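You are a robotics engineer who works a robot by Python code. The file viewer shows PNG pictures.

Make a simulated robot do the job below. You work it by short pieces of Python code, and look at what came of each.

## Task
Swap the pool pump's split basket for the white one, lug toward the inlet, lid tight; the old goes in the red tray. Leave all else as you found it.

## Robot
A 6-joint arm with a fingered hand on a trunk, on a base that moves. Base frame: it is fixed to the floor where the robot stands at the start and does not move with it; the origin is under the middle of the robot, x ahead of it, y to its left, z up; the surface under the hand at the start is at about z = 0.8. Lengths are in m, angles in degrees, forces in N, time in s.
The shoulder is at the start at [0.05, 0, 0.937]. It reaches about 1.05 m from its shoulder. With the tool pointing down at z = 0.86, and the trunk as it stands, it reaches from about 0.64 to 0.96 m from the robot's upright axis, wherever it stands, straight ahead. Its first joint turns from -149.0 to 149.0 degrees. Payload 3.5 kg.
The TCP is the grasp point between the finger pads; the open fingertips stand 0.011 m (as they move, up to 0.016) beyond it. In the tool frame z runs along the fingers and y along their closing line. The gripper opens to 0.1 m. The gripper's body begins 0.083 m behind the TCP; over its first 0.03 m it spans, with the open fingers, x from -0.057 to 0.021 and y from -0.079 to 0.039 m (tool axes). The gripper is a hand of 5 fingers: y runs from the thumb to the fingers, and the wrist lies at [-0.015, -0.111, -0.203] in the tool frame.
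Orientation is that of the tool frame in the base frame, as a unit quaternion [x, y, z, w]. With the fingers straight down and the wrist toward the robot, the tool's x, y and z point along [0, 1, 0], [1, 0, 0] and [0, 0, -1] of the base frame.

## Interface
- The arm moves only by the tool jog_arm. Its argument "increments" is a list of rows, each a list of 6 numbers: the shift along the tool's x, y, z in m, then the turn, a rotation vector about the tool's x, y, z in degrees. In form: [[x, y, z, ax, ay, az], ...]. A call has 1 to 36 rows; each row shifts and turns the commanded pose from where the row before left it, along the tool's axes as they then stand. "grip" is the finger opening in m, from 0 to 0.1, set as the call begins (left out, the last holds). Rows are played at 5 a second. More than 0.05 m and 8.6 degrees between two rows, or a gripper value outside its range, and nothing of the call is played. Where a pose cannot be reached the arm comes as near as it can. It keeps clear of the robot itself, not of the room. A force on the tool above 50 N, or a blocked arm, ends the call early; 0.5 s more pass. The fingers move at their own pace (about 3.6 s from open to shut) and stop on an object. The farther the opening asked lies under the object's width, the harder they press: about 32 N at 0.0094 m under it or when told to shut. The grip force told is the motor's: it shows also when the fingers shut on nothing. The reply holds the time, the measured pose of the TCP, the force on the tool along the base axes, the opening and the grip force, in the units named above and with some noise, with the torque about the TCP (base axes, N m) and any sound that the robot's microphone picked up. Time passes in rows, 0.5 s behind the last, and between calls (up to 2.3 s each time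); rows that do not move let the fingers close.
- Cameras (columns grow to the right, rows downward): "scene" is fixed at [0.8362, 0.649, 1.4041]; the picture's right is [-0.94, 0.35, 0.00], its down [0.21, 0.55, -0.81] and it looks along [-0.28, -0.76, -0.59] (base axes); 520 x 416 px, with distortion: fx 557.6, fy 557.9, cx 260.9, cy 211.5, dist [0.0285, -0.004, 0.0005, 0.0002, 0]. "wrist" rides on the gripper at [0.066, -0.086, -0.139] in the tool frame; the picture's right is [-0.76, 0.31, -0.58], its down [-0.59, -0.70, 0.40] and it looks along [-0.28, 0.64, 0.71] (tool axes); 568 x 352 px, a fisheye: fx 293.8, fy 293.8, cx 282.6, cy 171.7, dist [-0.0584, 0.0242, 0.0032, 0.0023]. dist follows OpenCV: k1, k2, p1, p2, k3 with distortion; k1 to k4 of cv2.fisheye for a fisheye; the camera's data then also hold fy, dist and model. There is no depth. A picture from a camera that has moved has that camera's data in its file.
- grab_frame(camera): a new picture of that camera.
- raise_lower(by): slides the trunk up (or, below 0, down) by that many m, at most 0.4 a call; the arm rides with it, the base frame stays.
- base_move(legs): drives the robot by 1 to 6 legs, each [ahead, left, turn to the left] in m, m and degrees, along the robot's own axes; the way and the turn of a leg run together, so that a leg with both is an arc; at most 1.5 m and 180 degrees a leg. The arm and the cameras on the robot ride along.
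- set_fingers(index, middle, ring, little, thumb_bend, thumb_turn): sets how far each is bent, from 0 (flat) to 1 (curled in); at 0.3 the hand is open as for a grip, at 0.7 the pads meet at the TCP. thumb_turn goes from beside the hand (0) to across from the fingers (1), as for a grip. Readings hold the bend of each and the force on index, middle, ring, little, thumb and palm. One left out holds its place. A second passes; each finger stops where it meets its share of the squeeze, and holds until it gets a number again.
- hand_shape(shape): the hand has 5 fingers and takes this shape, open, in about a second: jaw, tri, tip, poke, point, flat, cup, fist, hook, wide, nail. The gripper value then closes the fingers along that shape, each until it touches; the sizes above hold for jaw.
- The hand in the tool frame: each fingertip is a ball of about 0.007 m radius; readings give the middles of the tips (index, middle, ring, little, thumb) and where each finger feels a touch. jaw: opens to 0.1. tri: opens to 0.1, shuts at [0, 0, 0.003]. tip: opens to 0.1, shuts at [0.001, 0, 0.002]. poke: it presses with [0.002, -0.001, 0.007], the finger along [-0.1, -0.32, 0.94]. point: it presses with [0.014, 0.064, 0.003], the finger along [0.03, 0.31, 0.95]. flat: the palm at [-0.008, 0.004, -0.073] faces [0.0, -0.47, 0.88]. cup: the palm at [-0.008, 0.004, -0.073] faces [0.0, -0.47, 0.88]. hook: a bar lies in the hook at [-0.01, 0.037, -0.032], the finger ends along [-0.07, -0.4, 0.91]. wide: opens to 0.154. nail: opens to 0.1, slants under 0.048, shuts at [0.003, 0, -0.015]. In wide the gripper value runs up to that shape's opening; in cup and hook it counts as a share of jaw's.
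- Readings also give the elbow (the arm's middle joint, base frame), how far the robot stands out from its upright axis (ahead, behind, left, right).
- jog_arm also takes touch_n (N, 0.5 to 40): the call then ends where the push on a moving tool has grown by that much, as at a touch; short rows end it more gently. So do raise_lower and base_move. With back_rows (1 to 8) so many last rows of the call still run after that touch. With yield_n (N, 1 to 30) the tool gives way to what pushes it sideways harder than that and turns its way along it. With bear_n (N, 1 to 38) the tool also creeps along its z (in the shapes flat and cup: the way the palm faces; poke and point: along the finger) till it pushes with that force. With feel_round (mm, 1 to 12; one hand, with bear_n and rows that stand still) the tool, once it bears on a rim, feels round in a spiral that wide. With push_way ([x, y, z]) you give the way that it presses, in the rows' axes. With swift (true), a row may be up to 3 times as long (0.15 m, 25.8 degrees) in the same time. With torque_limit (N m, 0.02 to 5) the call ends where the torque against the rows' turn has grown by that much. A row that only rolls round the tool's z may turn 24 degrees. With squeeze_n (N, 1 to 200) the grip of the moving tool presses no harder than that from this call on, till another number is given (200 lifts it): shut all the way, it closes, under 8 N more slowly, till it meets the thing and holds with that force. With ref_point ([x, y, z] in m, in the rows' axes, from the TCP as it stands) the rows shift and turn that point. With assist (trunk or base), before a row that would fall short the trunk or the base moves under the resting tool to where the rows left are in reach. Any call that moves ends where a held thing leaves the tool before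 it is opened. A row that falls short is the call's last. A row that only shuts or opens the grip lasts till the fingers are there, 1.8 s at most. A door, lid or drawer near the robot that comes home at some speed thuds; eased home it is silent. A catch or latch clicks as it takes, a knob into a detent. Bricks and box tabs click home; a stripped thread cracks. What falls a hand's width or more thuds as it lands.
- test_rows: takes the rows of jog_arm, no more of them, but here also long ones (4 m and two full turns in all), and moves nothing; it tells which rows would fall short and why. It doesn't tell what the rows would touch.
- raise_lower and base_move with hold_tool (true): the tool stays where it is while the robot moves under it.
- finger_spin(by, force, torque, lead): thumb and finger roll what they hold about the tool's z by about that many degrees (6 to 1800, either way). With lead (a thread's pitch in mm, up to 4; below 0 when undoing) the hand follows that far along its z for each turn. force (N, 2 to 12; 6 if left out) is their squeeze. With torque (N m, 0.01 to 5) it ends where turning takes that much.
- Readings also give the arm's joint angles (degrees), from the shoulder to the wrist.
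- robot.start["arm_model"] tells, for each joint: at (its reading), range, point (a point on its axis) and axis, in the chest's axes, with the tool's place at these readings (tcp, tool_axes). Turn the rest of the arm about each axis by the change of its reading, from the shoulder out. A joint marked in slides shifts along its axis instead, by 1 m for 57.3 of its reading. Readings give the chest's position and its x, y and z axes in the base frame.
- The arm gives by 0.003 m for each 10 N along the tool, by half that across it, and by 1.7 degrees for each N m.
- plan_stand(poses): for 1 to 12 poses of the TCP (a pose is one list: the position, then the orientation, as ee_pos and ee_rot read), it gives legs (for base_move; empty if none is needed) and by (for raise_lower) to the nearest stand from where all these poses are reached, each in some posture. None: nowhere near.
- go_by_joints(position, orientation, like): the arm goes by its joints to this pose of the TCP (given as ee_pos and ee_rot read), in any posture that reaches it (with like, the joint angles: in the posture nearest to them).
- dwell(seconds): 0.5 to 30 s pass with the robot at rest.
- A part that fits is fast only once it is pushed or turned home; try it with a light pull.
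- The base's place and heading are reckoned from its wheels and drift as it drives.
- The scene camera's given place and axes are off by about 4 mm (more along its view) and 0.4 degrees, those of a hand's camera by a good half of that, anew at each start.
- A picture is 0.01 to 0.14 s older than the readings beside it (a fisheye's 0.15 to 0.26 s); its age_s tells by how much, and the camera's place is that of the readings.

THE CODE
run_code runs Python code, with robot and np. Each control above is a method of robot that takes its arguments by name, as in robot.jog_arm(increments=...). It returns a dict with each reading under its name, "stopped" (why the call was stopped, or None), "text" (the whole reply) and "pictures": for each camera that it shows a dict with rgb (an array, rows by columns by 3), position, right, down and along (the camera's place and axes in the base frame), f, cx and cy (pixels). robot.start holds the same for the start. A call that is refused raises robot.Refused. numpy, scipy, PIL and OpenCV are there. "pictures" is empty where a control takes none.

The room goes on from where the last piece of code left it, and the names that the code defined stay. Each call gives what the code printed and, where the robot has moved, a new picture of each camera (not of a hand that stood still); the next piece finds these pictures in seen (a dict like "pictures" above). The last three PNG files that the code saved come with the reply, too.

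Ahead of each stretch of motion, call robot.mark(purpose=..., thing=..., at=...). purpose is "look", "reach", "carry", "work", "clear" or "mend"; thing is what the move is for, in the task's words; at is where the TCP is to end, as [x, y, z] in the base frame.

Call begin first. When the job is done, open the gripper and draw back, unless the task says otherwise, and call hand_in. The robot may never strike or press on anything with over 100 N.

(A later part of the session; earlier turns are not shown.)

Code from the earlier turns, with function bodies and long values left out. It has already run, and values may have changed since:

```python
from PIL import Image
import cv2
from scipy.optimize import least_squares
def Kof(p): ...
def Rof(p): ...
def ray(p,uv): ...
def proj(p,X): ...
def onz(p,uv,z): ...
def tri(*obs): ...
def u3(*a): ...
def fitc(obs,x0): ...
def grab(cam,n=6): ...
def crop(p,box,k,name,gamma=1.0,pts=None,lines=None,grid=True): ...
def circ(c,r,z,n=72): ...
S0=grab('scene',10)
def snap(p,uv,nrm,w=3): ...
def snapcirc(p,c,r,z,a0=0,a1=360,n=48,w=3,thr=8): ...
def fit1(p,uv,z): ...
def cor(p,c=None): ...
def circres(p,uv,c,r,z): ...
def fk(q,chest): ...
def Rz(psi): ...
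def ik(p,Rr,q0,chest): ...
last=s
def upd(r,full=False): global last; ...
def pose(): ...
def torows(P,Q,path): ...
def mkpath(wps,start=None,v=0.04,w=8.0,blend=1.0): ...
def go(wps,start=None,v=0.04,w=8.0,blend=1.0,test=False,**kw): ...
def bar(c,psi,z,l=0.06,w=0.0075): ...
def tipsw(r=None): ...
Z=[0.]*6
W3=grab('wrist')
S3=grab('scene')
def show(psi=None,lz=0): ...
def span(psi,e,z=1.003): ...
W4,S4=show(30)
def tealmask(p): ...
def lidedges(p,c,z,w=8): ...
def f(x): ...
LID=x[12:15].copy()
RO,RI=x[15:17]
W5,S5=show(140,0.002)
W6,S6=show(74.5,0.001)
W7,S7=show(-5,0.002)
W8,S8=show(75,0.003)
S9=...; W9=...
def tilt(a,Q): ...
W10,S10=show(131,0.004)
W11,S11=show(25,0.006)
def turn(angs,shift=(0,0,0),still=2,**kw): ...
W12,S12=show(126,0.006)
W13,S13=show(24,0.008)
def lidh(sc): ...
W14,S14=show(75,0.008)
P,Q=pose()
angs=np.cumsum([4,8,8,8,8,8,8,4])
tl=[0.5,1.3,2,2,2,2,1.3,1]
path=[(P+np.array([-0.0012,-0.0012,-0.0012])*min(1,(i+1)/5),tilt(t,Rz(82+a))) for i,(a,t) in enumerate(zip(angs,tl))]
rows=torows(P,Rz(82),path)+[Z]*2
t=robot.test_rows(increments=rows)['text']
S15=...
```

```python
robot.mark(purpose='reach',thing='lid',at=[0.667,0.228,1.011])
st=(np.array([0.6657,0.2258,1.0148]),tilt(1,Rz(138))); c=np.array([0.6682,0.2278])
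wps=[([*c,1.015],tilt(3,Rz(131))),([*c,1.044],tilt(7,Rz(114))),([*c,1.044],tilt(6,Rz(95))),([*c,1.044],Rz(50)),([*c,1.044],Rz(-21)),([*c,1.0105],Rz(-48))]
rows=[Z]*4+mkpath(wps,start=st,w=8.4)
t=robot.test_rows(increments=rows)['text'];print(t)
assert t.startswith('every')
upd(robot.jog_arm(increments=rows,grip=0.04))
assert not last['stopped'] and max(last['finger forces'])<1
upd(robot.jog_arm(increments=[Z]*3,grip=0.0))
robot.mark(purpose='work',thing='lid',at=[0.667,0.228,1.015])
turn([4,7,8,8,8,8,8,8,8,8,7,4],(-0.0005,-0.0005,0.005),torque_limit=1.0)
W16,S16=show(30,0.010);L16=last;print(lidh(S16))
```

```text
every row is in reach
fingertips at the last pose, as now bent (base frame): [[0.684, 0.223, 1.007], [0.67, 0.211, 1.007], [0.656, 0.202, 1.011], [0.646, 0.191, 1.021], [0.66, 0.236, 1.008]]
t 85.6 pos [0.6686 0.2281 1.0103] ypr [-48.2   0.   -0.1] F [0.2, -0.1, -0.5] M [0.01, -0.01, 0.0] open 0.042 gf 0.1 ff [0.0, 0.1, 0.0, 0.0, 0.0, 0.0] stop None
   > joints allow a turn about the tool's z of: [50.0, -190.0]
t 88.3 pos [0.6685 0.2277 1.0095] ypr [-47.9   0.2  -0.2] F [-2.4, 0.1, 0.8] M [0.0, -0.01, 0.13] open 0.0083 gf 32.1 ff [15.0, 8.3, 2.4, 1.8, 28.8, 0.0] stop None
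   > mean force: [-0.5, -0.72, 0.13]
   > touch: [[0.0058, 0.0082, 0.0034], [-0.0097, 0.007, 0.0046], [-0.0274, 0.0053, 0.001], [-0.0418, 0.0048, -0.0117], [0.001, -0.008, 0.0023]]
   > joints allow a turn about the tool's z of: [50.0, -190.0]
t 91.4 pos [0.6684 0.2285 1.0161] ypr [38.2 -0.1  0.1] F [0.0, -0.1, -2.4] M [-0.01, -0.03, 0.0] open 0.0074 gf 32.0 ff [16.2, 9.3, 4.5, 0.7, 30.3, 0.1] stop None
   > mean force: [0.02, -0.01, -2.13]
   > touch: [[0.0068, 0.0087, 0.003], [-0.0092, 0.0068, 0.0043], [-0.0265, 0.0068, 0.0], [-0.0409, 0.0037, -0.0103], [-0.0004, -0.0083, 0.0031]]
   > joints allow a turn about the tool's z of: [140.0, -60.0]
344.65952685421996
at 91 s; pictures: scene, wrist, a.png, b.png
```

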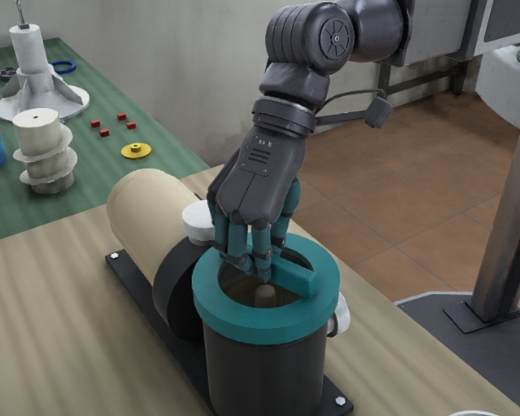

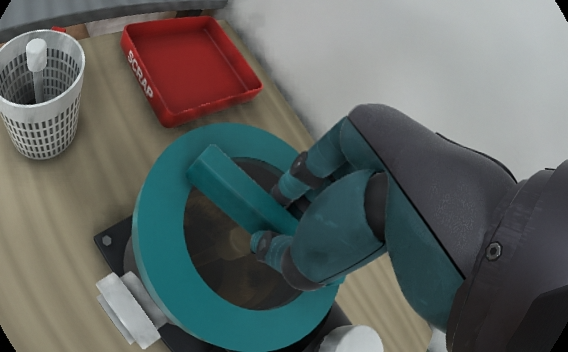

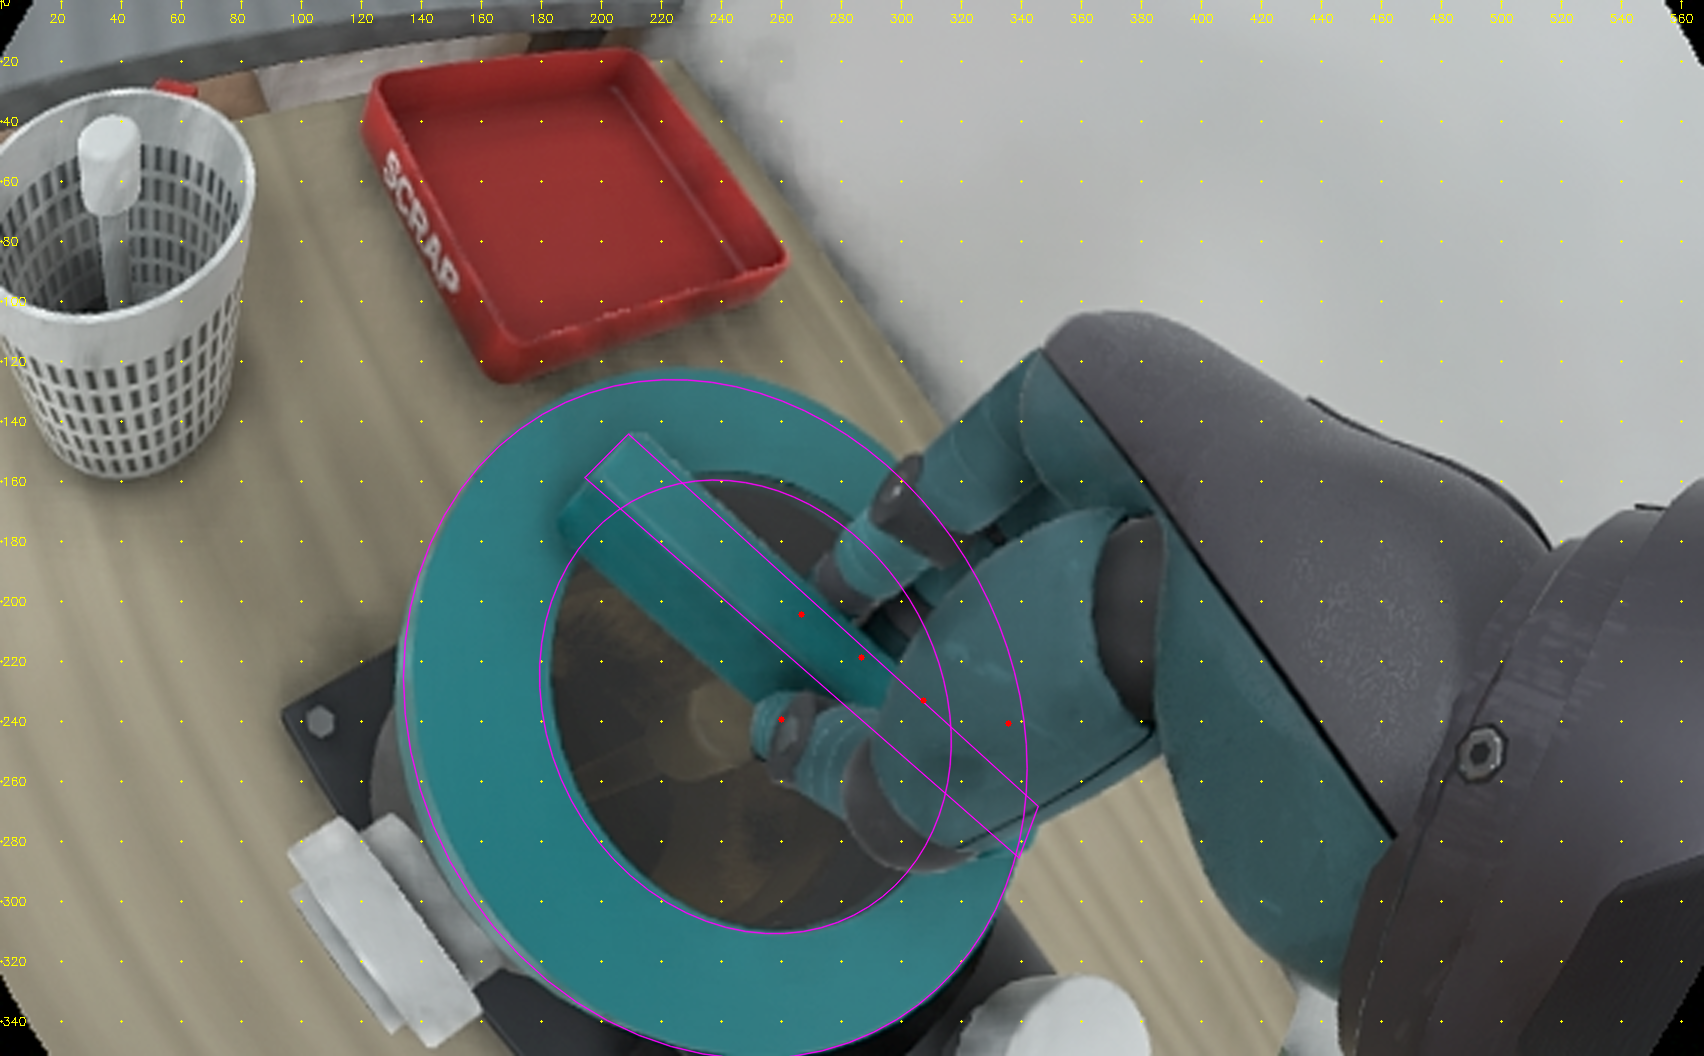

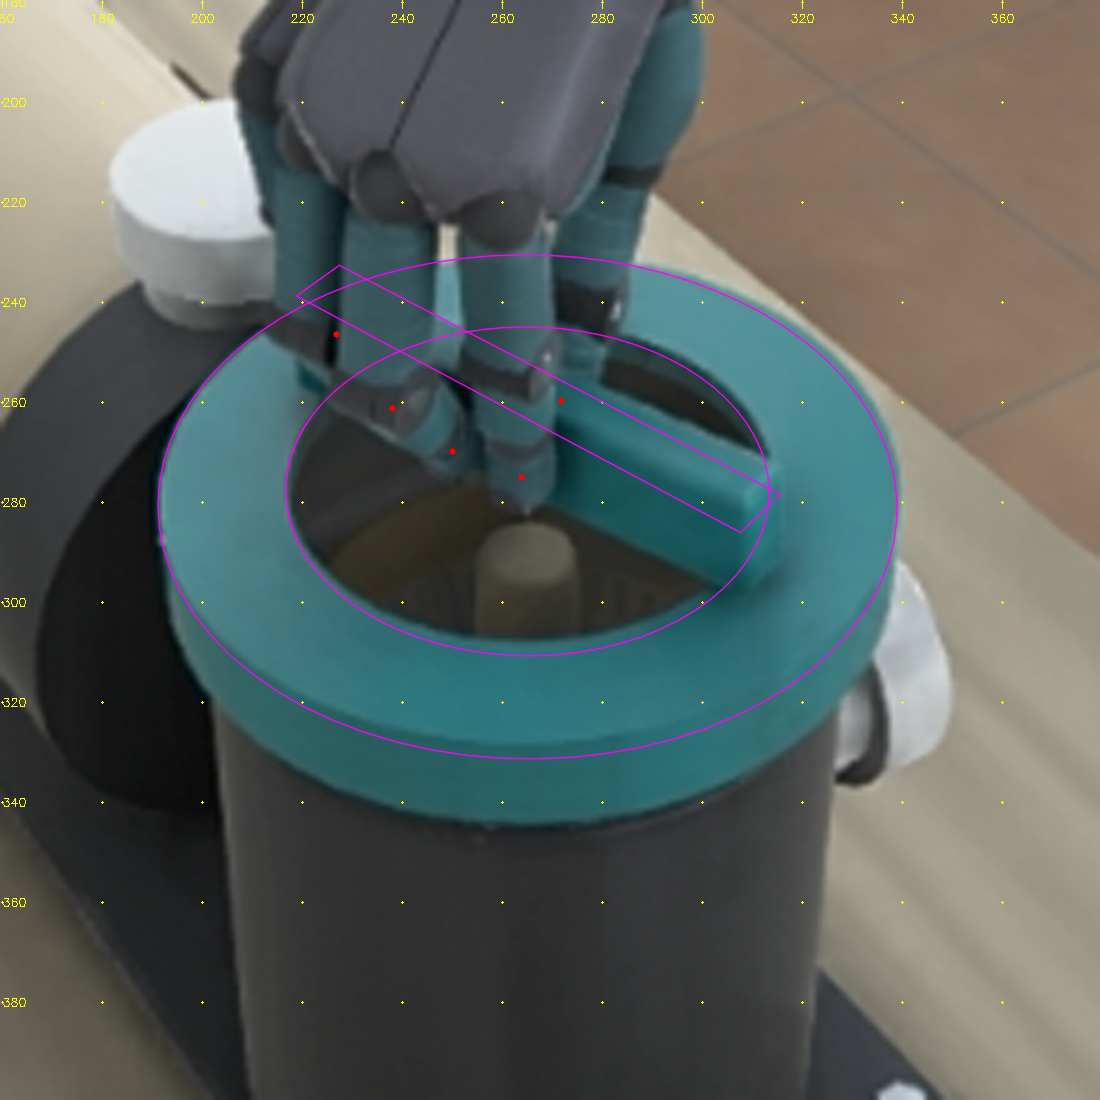

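```python
U=np.array([np.cos(np.radians(13)),np.sin(np.radians(13)),0]);Vv=np.array([-U[1],U[0],0])
def uvw(X): X=np.array(X).reshape(-1,3); d=X-np.r_[LID[:2],0]; return np.c_[d@U,d@Vv,X[:,2]]
def fromuv(u,v,z): return np.r_[LID[:2],z]+u*U+v*Vv
kn=tri((cor(W3),[84.5,15.5]),(cor(W16),[36.5,45.5]),(cor(W8),[221.5,27]),(cor(W4),[266.5,45.5]),(cor(W14),[197.5,22.5]))
print('knob top',kn,uvw(kn[0]))
lg=tri((cor(W3),[110,8]),(cor(W16),[58.5,28]),(cor(W8),[242.5,35]),(cor(W4),[287,60]),(cor(W14),[219,28]))
print('lug',lg,np.degrees(np.arctan2(*(lg[0]-kn[0])[1::-1])),np.linalg.norm((lg[0]-kn[0])[:2]))
cn=tri((cor(W8),[134,10]),(cor(W9),[298,83]),(cor(W4),[189,20]));print('table corner',cn,uvw(cn[0]))
print('near edge',uvw(onz(cor(W9),[[0,125],[127,98],[298,83]],0.8)),uvw(onz(cor(S0),u3(680,497,1560,1220),0.8)))
print('left edge',uvw(onz(cor(W16),[[90,37],[222,20]],0.8)))
print('tray',uvw(onz(cor(W16),[[124,25],[211,16],[263,86],[167,115]],0.84)))
print('plate',uvw(onz(cor(W6),[[119,329],[171,42]],0.812)),uvw(onz(cor(W10),[[92,242]],0.812)),uvw(onz(cor(W16),[[94,236]],0.812)))
def ortho(p,z,ur=(-0.35,0.45),vr=(-0.55,0.55),res=0.001):
    uu,vv=np.meshgrid(np.arange(ur[1],ur[0],-res),np.arange(vr[1],vr[0],-res),indexing='ij')
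    X=np.r_[LID[:2],z]+uu[...,None]*U+vv[...,None]*Vv
    q=cor(p);uv=proj(q,X.reshape(-1,3)).reshape(*uu.shape,2).astype(np.float32)
    return cv2.remap(p['rgb'],uv[...,0],uv[...,1],cv2.INTER_LINEAR)
ims=[ortho(p,0.8,res=0.0016) for p in [W3,W9,W6,S0]]
Image.fromarray(np.vstack([np.hstack(ims[:2]),np.hstack(ims[2:])])).save('a.png')
```

```text
knob top (array([0.5395, 0.4494, 0.9496]), [0.0036, 0.0032, 0.0003, 0.0008, 0.001]) [[-0.0758  0.2447  0.9496]]
lug (array([0.5625, 0.4995, 0.9271]), [0.0024, 0.0028, 0.0012, 0.0013, 0.0012]) 65.30781633798134 0.05518365516062835
table corner (array([0.3387, 0.56  , 0.7978]), [0.0011, 0.0028, 0.0029]) [[-0.2465  0.3977  0.7978]]
near edge [[-0.245  -0.1767  0.8   ]
 [-0.2454  0.019   0.8   ]
 [-0.2446  0.3984  0.8   ]] [[-0.2492 -0.5065  0.8   ]
 [-0.252   0.1927  0.8   ]]
left edge [[0.048  0.3954 0.8   ]
 [0.3582 0.3919 0.8   ]]
tray [[0.0957 0.3662 0.84  ]
 [0.2858 0.3647 0.84  ]
 [0.287  0.1734 0.84  ]
 [0.0873 0.1751 0.84  ]]
plate [[ 0.075   0.0836  0.812 ]
 [ 0.066  -0.3576  0.812 ]] [[0.071  0.0844 0.812 ]] [[-0.0704  0.0832  0.812 ]]
at 91 s; pictures: a.png
```

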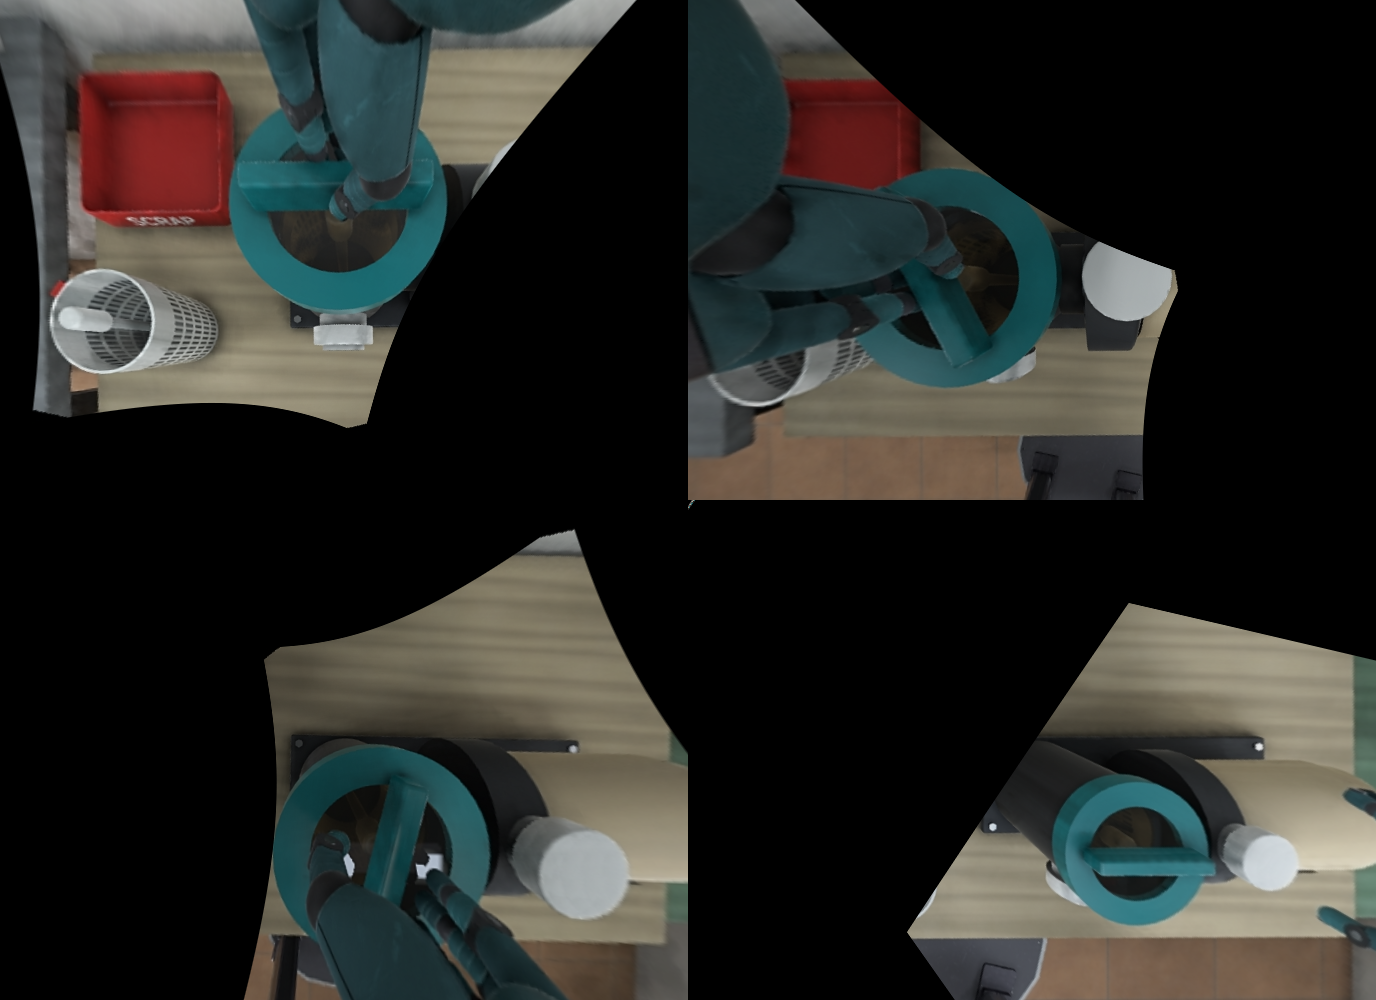

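```python
print('plate',uvw(onz(cor(S0),[[194,192.5],[104.5,256],[354,405]],0.812)))
REST=fromuv(-0.168,-0.32,0.86);print(REST)
st=(np.array([0.668,0.2278,1.0157]),Rz(38))
wps=[([0.668,0.2278,1.065],Rz(38)),(fromuv(-0.10,-0.15,1.065),Rz(48)),(fromuv(-0.168,-0.31,1.01),Rz(54)),(fromuv(-0.168,-0.32,0.865),Rz(54))]
go(wps,start=st,v=0.03,test=True)
q=np.array(last['joint angles'])
for p,Q in wps: print(ik(np.array(p),Q,q,np.array(last['chest position'])))
```

```text
plate [[-0.1364 -0.4378  0.812 ]
 [ 0.0735 -0.355   0.812 ]
 [-0.0758  0.0836  0.812 ]]
[ 0.5766 -0.1216  0.86  ]
21 every row is in reach
fingertips at the last pose, as now bent (base frame): [[0.58, -0.108, 0.861], [0.593, -0.118, 0.86], [0.605, -0.13, 0.864], [0.616, -0.139, 0.876], [0.569, -0.131, 0.861]]
(array([-15.2908,  97.3086,   0.    ,   4.7805,  15.0242, -63.3064, -25.3892]), np.True_)
(array([  3.9016,  98.3027,   0.    ,   0.9862,  29.2635, -75.3749, -53.6051]), np.True_)
(array([ 24.1285,  91.8806,   0.    ,   2.0626,  36.2559, -84.3689, -79.3794]), np.True_)
(array([ 25.0116,  76.2141,   0.    ,   3.2895,  38.272 , -72.4011, -89.7605]), np.True_)
at 91 s; pictures: scene, wrist
```

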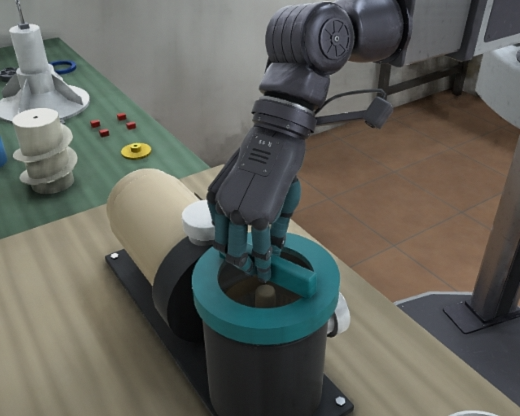

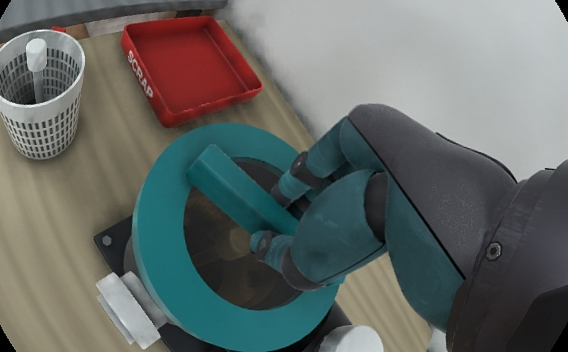

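```python
t=tri((cor(S0),[194,192.5]),(cor(W6),[274,52]));print(t,uvw(t[0]))
ln=[circ(REST,RO,0.8)]
crop(cor(S13),(150,150,290,260),8,'a.png',1,None,ln);crop(cor(W6),(220,10,340,130),8,'b.png',0.8,None,ln);crop(cor(W9),(0,90,160,290),5,'c.png',0.8,None,ln)
```

```text
(array([ 0.6783, -0.0178,  0.9544]), [0.0038, 0.0038]) [[-0.0457 -0.2417  0.9544]]
at 91 s; pictures: a.png, b.png, c.png
```

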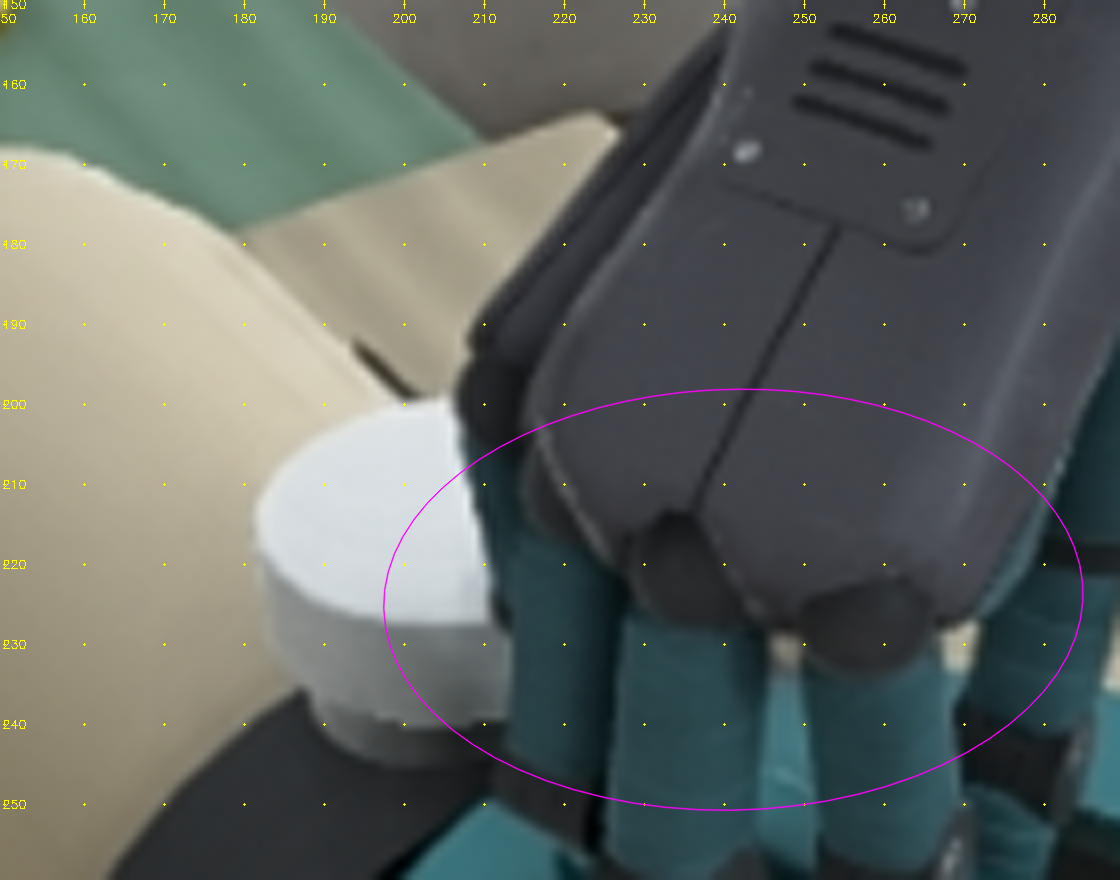

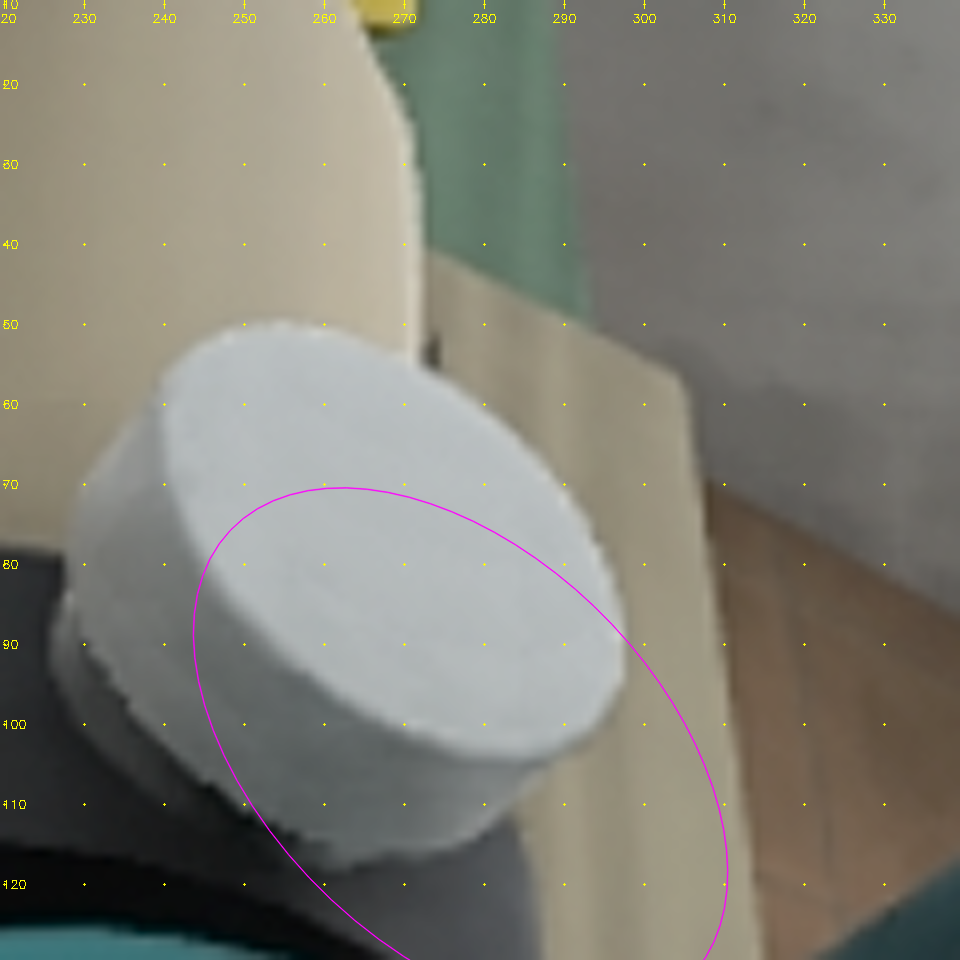

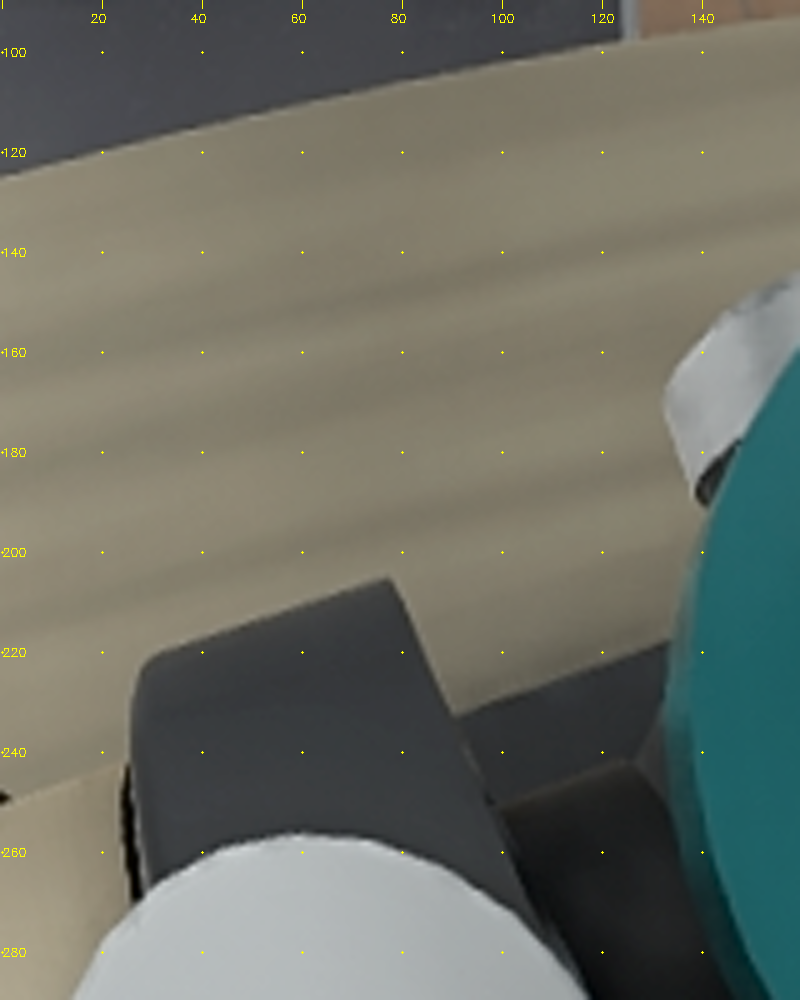

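```python
robot.mark(purpose='carry',thing='lid',at=[float(REST[0]),float(REST[1]),0.835])
wps=[([0.668,0.2278,1.07],Rz(38)),(fromuv(-0.10,-0.15,1.065),Rz(48)),(fromuv(-0.168,-0.31,1.01),Rz(54)),(fromuv(-0.168,-0.32,0.86),Rz(54))]
go(wps,start=st,v=0.03)
W17=grab('wrist');S17=grab('scene');L17=last
ln=[circ(REST,RO,0.8)]
crop(cor(W17),(0,0,568,352),3,'a.png',0.8,None,ln);crop(cor(S17),(180,210,360,380),7,'b.png',0.7)
```

```text
t 96.0 pos [ 0.5768 -0.1227  0.8596] ypr [53.8 -0.   0.4] F [-0.5, -0.3, -2.0] M [-0.03, -0.01, 0.0] open 0.0068 gf 31.9 ff [15.8, 8.1, 5.2, 1.0, 30.1, 0.0] stop None
   > touch: [[0.0065, 0.0092, 0.0038], [-0.011, 0.0078, 0.0036], [-0.0263, 0.0051, -0.0005], [-0.0411, 0.004, -0.0112], [0.0005, -0.008, 0.0027]]
   > joints allow a turn about the tool's z of: [30.0, -100.0]
at 96 s; pictures: scene, wrist, a.png, b.png
```

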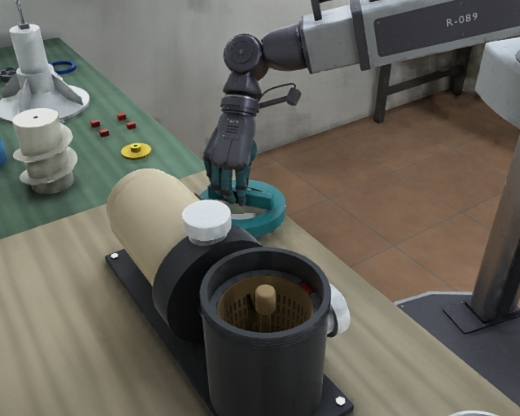

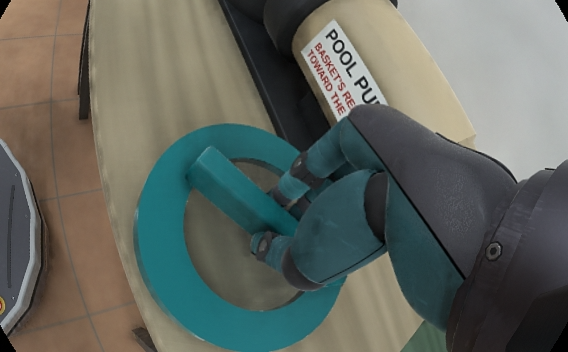

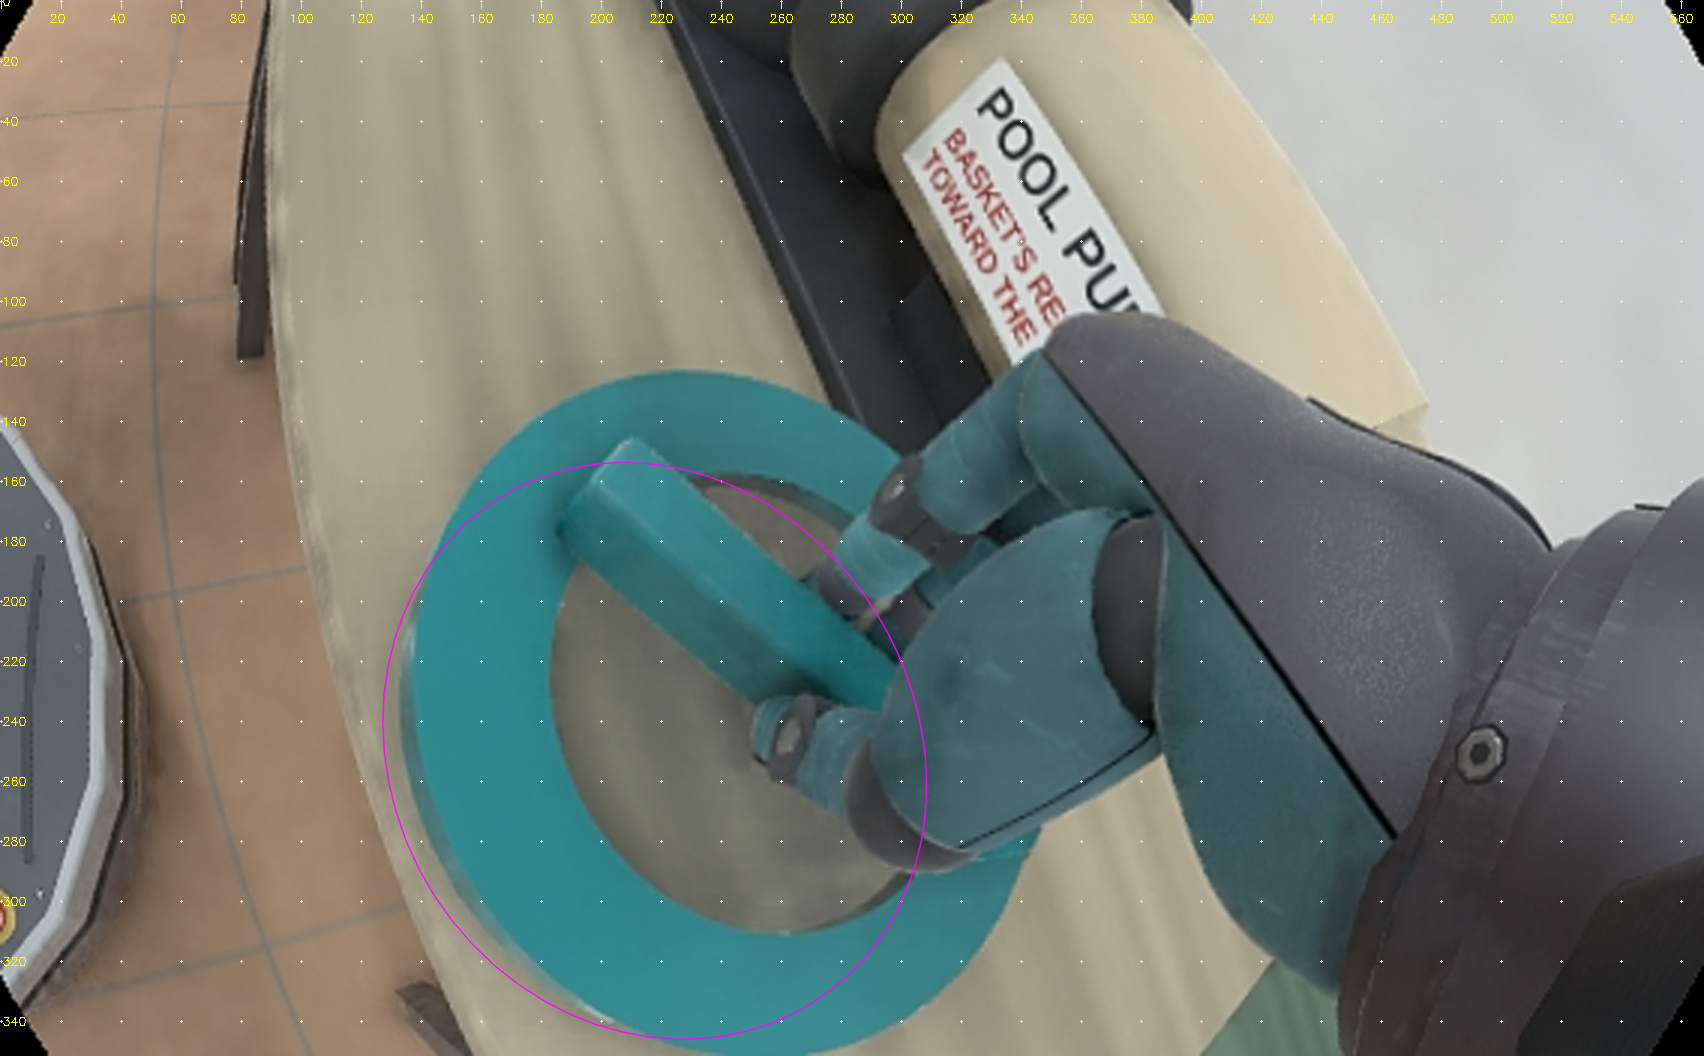

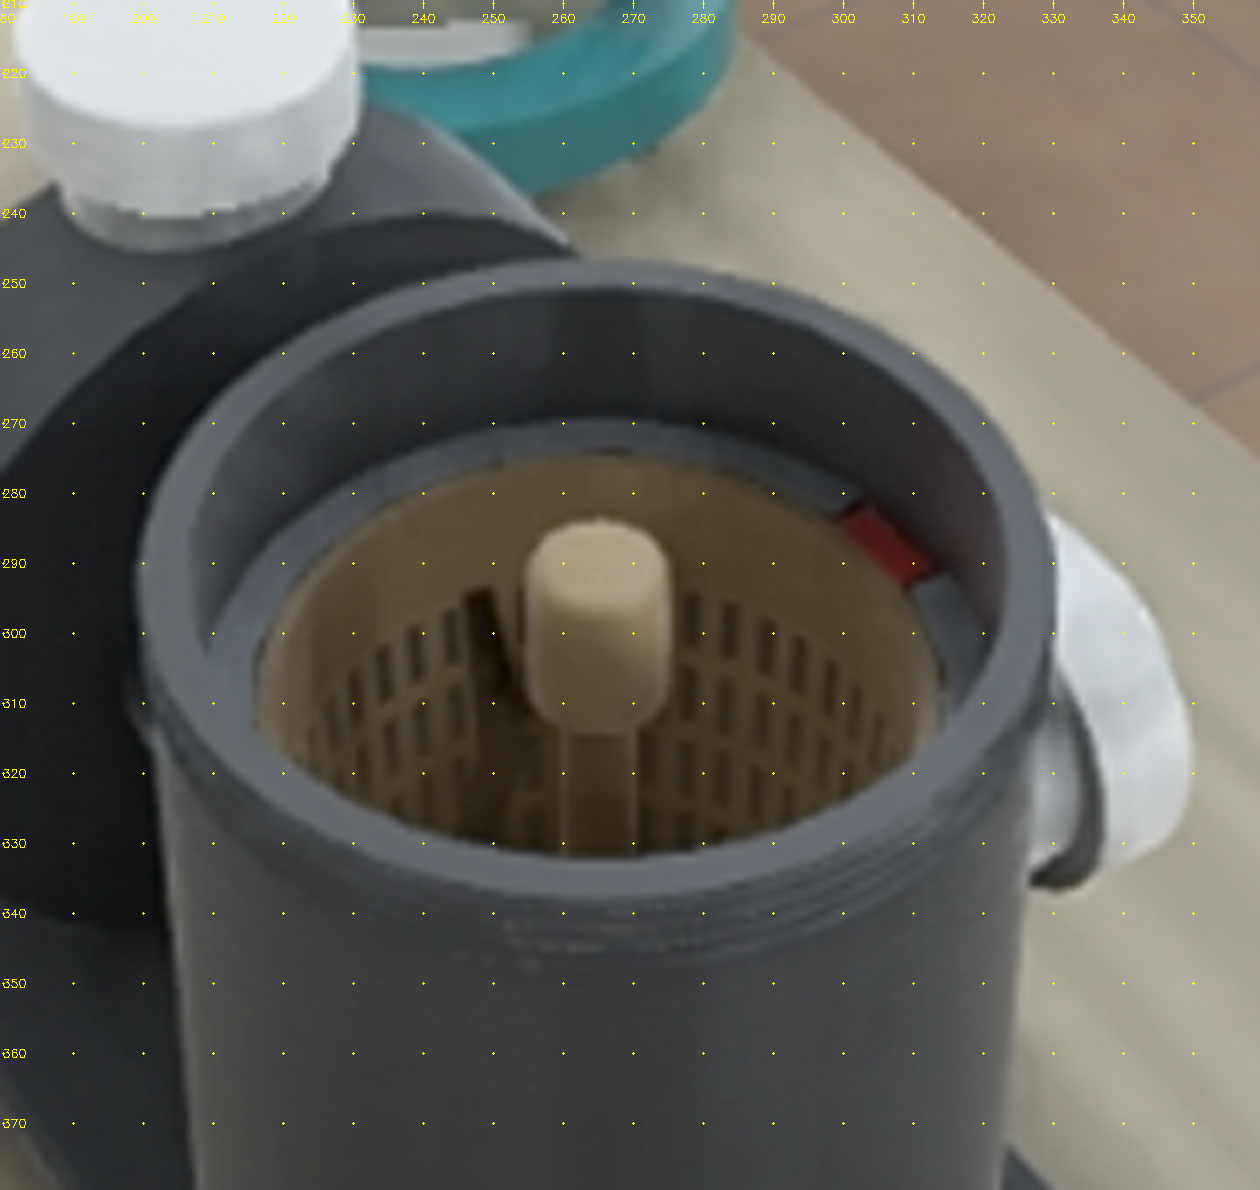

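```python
upd(robot.jog_arm(increments=[[0,0,0.005,0,0,0]]*3+[[0,0,0.0025,0,0,0]]*8,touch_n=3))
S=cor(S17)
# pot rim from the scene picture with the known axis
ro=np.array([[199.5,293],[210,268.5],[235,251.5],[265,246],[295,251.5],[320,269],[330,295],[318,318],[295,333],[265,338],[235,332],[210,316]])
ri=np.array([[206.5,291],[220,265.5],[265,250.5],[305,262.5],[323,292],[300,324],[265,332],[230,323]])
lo=np.array([[220,287.5],[240,274],[265,269],[290,273.5],[318,298]])
li=np.array([[216,310],[230,284.5],[265,274],[290,279],[313.5,307]])
for nm,e in [('ro',ro),('ri',ri),('lo',lo),('li',li)]:
    r=least_squares(lambda x:circres(S,e,LID,x[1],x[0])*1000,[0.97,0.06]);print(nm,r.x,r.fun.round(1))
def onaxis(p,uv,c=None):
    c=LID[:2] if c is None else np.array(c[:2]); d=ray(p,uv)[0];o=p['position'];t=(c-o[:2])@d[:2]/(d[:2]@d[:2]);return o+t*d
print('knob top',onaxis(S,[265.2,290]),'bottom',onaxis(S,[265,308.5]),'width',np.linalg.norm(onaxis(S,[254.7,298])-onaxis(S,[275.5,298])))
for z in [0.948,0.952]: print(uvw(onz(S,[[299,283.7],[303.2,281.5],[312.8,290.7],[308.5,293.5]],z)))
```

```text
t 98.2 pos [ 0.5759 -0.1217  0.8365] ypr [53.7  0.1  0.3] F [0.3, 0.1, 0.1] M [-0.05, 0.06, -0.01] open 0.0067 gf 31.7 ff [16.1, 8.2, 4.9, 1.3, 30.5, 0.0] stop stopped in row 8: the force on the tool changed by as much as was asked; the commanded pose now lies on the row's line, as far along as the tool got
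   > touch: [[0.0075, 0.0089, 0.003], [-0.0112, 0.0068, 0.0033], [-0.0257, 0.0049, -0.0013], [-0.0406, 0.0036, -0.0123], [-0.0004, -0.0076, 0.0036]]
   > joints allow a turn about the tool's z of: [30.0, -100.0]
   > stopped in row 8: the force on the tool changed by as much as was asked; the commanded pose now lies on the row's line, as far along as the tool got
ro [0.9818 0.0705] [ 0.4 -1.  -0.1  0.9  0.5 -0.9  0.1 -0.5  0.5  0.6 -0.4 -0.1]
ri [0.9815 0.0629] [ 0.4 -0.1  0.4 -0.5  0.   0.2  0.2 -0.6]
lo [0.9542 0.0608] [-1.3 -0.8  0.6  0.6  0.9]
li [0.9525 0.0545] [-0.  -0.2 -0.1  0.2  0. ]
knob top [0.668  0.2281 0.9783] bottom [0.6681 0.2281 0.9499] width 0.022957221607299953
[[-0.0575 -0.0123  0.948 ]
 [-0.064  -0.0125  0.948 ]
 [-0.0637  0.0062  0.948 ]
 [-0.0567  0.007   0.948 ]]
[[-0.0548 -0.0089  0.952 ]
 [-0.0612 -0.0092  0.952 ]
 [-0.061   0.0093  0.952 ]
 [-0.054   0.0102  0.952 ]]
at 98 s; pictures: scene, wrist
```

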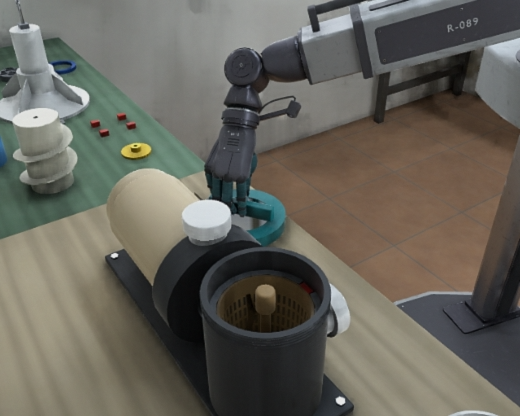

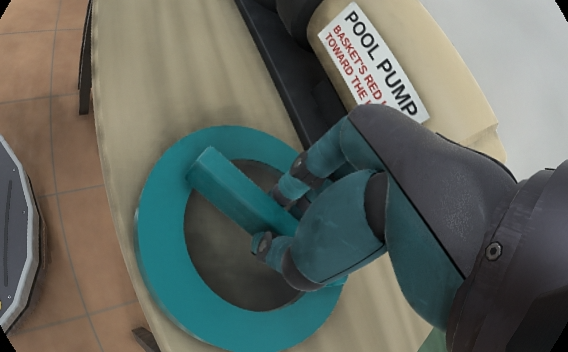

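```python
WL=grab('wrist');LL=last
robot.mark(purpose='clear',thing='lid',at=[0.576,-0.12,1.0])
upd(robot.jog_arm(increments=[Z]*3,grip=0.042))
WL2=grab('wrist');LL2=last
def overknob(cxy,psi,z): return (np.r_[cxy[:2],z]+Rz(psi).apply([0.002,0,0]),Rz(psi))
robot.mark(purpose='reach',thing='split basket',at=[0.667,0.2295,0.967])
st=(np.array([0.5763,-0.1219,0.8363]),Rz(54))
wps=[([0.5763,-0.1219,0.89],Rz(54)),(fromuv(-0.145,-0.24,1.02),Rz(52)),(fromuv(-0.07,-0.08,1.05),Rz(45)),overknob(LID,40,1.02),overknob(LID,40,1.002)]
rows=mkpath(wps,start=st,v=0.04)
t=robot.test_rows(increments=rows)['text'];print(t)
assert t.startswith('every')
upd(robot.jog_arm(increments=rows),True)
W18=grab('wrist');S18=grab('scene');L18=last
POT=[circ(LID,0.0705,0.982),circ(LID,0.063,0.982),circ(LID,0.0545,0.953),circ(LID,0.0115,0.978)]
crop(cor(W18),(100,90,400,352),5,'a.png',0.7,tipsw(),POT);crop(cor(S18),(180,210,360,380),6,'b.png',0.7,tipsw(),POT)
```

```text
t 100.8 pos [ 0.5764 -0.1216  0.8359] ypr [53.7 -0.1  0.4] F [0.1, 0.3, 0.1] M [0.05, -0.03, 0.01] open 0.043 gf 0.0 ff [0.0, 0.1, 0.0, 0.1, 0.1, 0.0] stop None
   > mean force: [0.19, 0.1, 0.04]
   > joints allow a turn about the tool's z of: [30.0, -100.0]
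every row is in reach
fingertips at the last pose, as now bent (base frame): [[0.686, 0.252, 0.998], [0.697, 0.239, 0.998], [0.708, 0.227, 1.002], [0.718, 0.216, 1.014], [0.646, 0.211, 0.999]]
t: 105.0
ee_pos: [0.6673, 0.2291, 1.0037]
ee_rot: [0.421, 0.907, 0.001, -0.002]
ft_force: [-0.6, 0.6, -0.1]
moment: [0.0, 0.0, -0.01]
opening: 0.043
grasp_force: 0.0
shape: jaw
bend: [0.53, 0.53, 0.53, 0.53, 0.53, 1.0]
finger forces: [0.1, 0.0, 0.0, 0.0, 0.0, 0.1]
fingertips: [[0.0058, 0.0281, 0.0032], [-0.0111, 0.0289, 0.0041], [-0.0268, 0.0286, -0.0003], [-0.0416, 0.0304, -0.012], [-0.0003, -0.0291, 0.0026]]
joint angles: [-14.7, 90.9, 0.0, 4.8, 18.1, -58.0, -30.3]
elbow: [0.4973, 0.1163, 1.2063]
joints allow a turn about the tool's z of: [140.0, -100.0]
trunk travel left (down, up): [-0.692, 0.018]
robot x, y, heading: [0.0002, -0.0013, -0.0]
stands out: [0.735, 0.31, 0.31, 0.31]
chest position: [-0.0012, 0.0016, 1.1972]
chest axes: [[1.0, 0.0, 0.0006], [0.0, 1.0, -0.001], [-0.0006, 0.001, 1.0]]
at 105 s; pictures: scene, wrist, a.png, b.png
```

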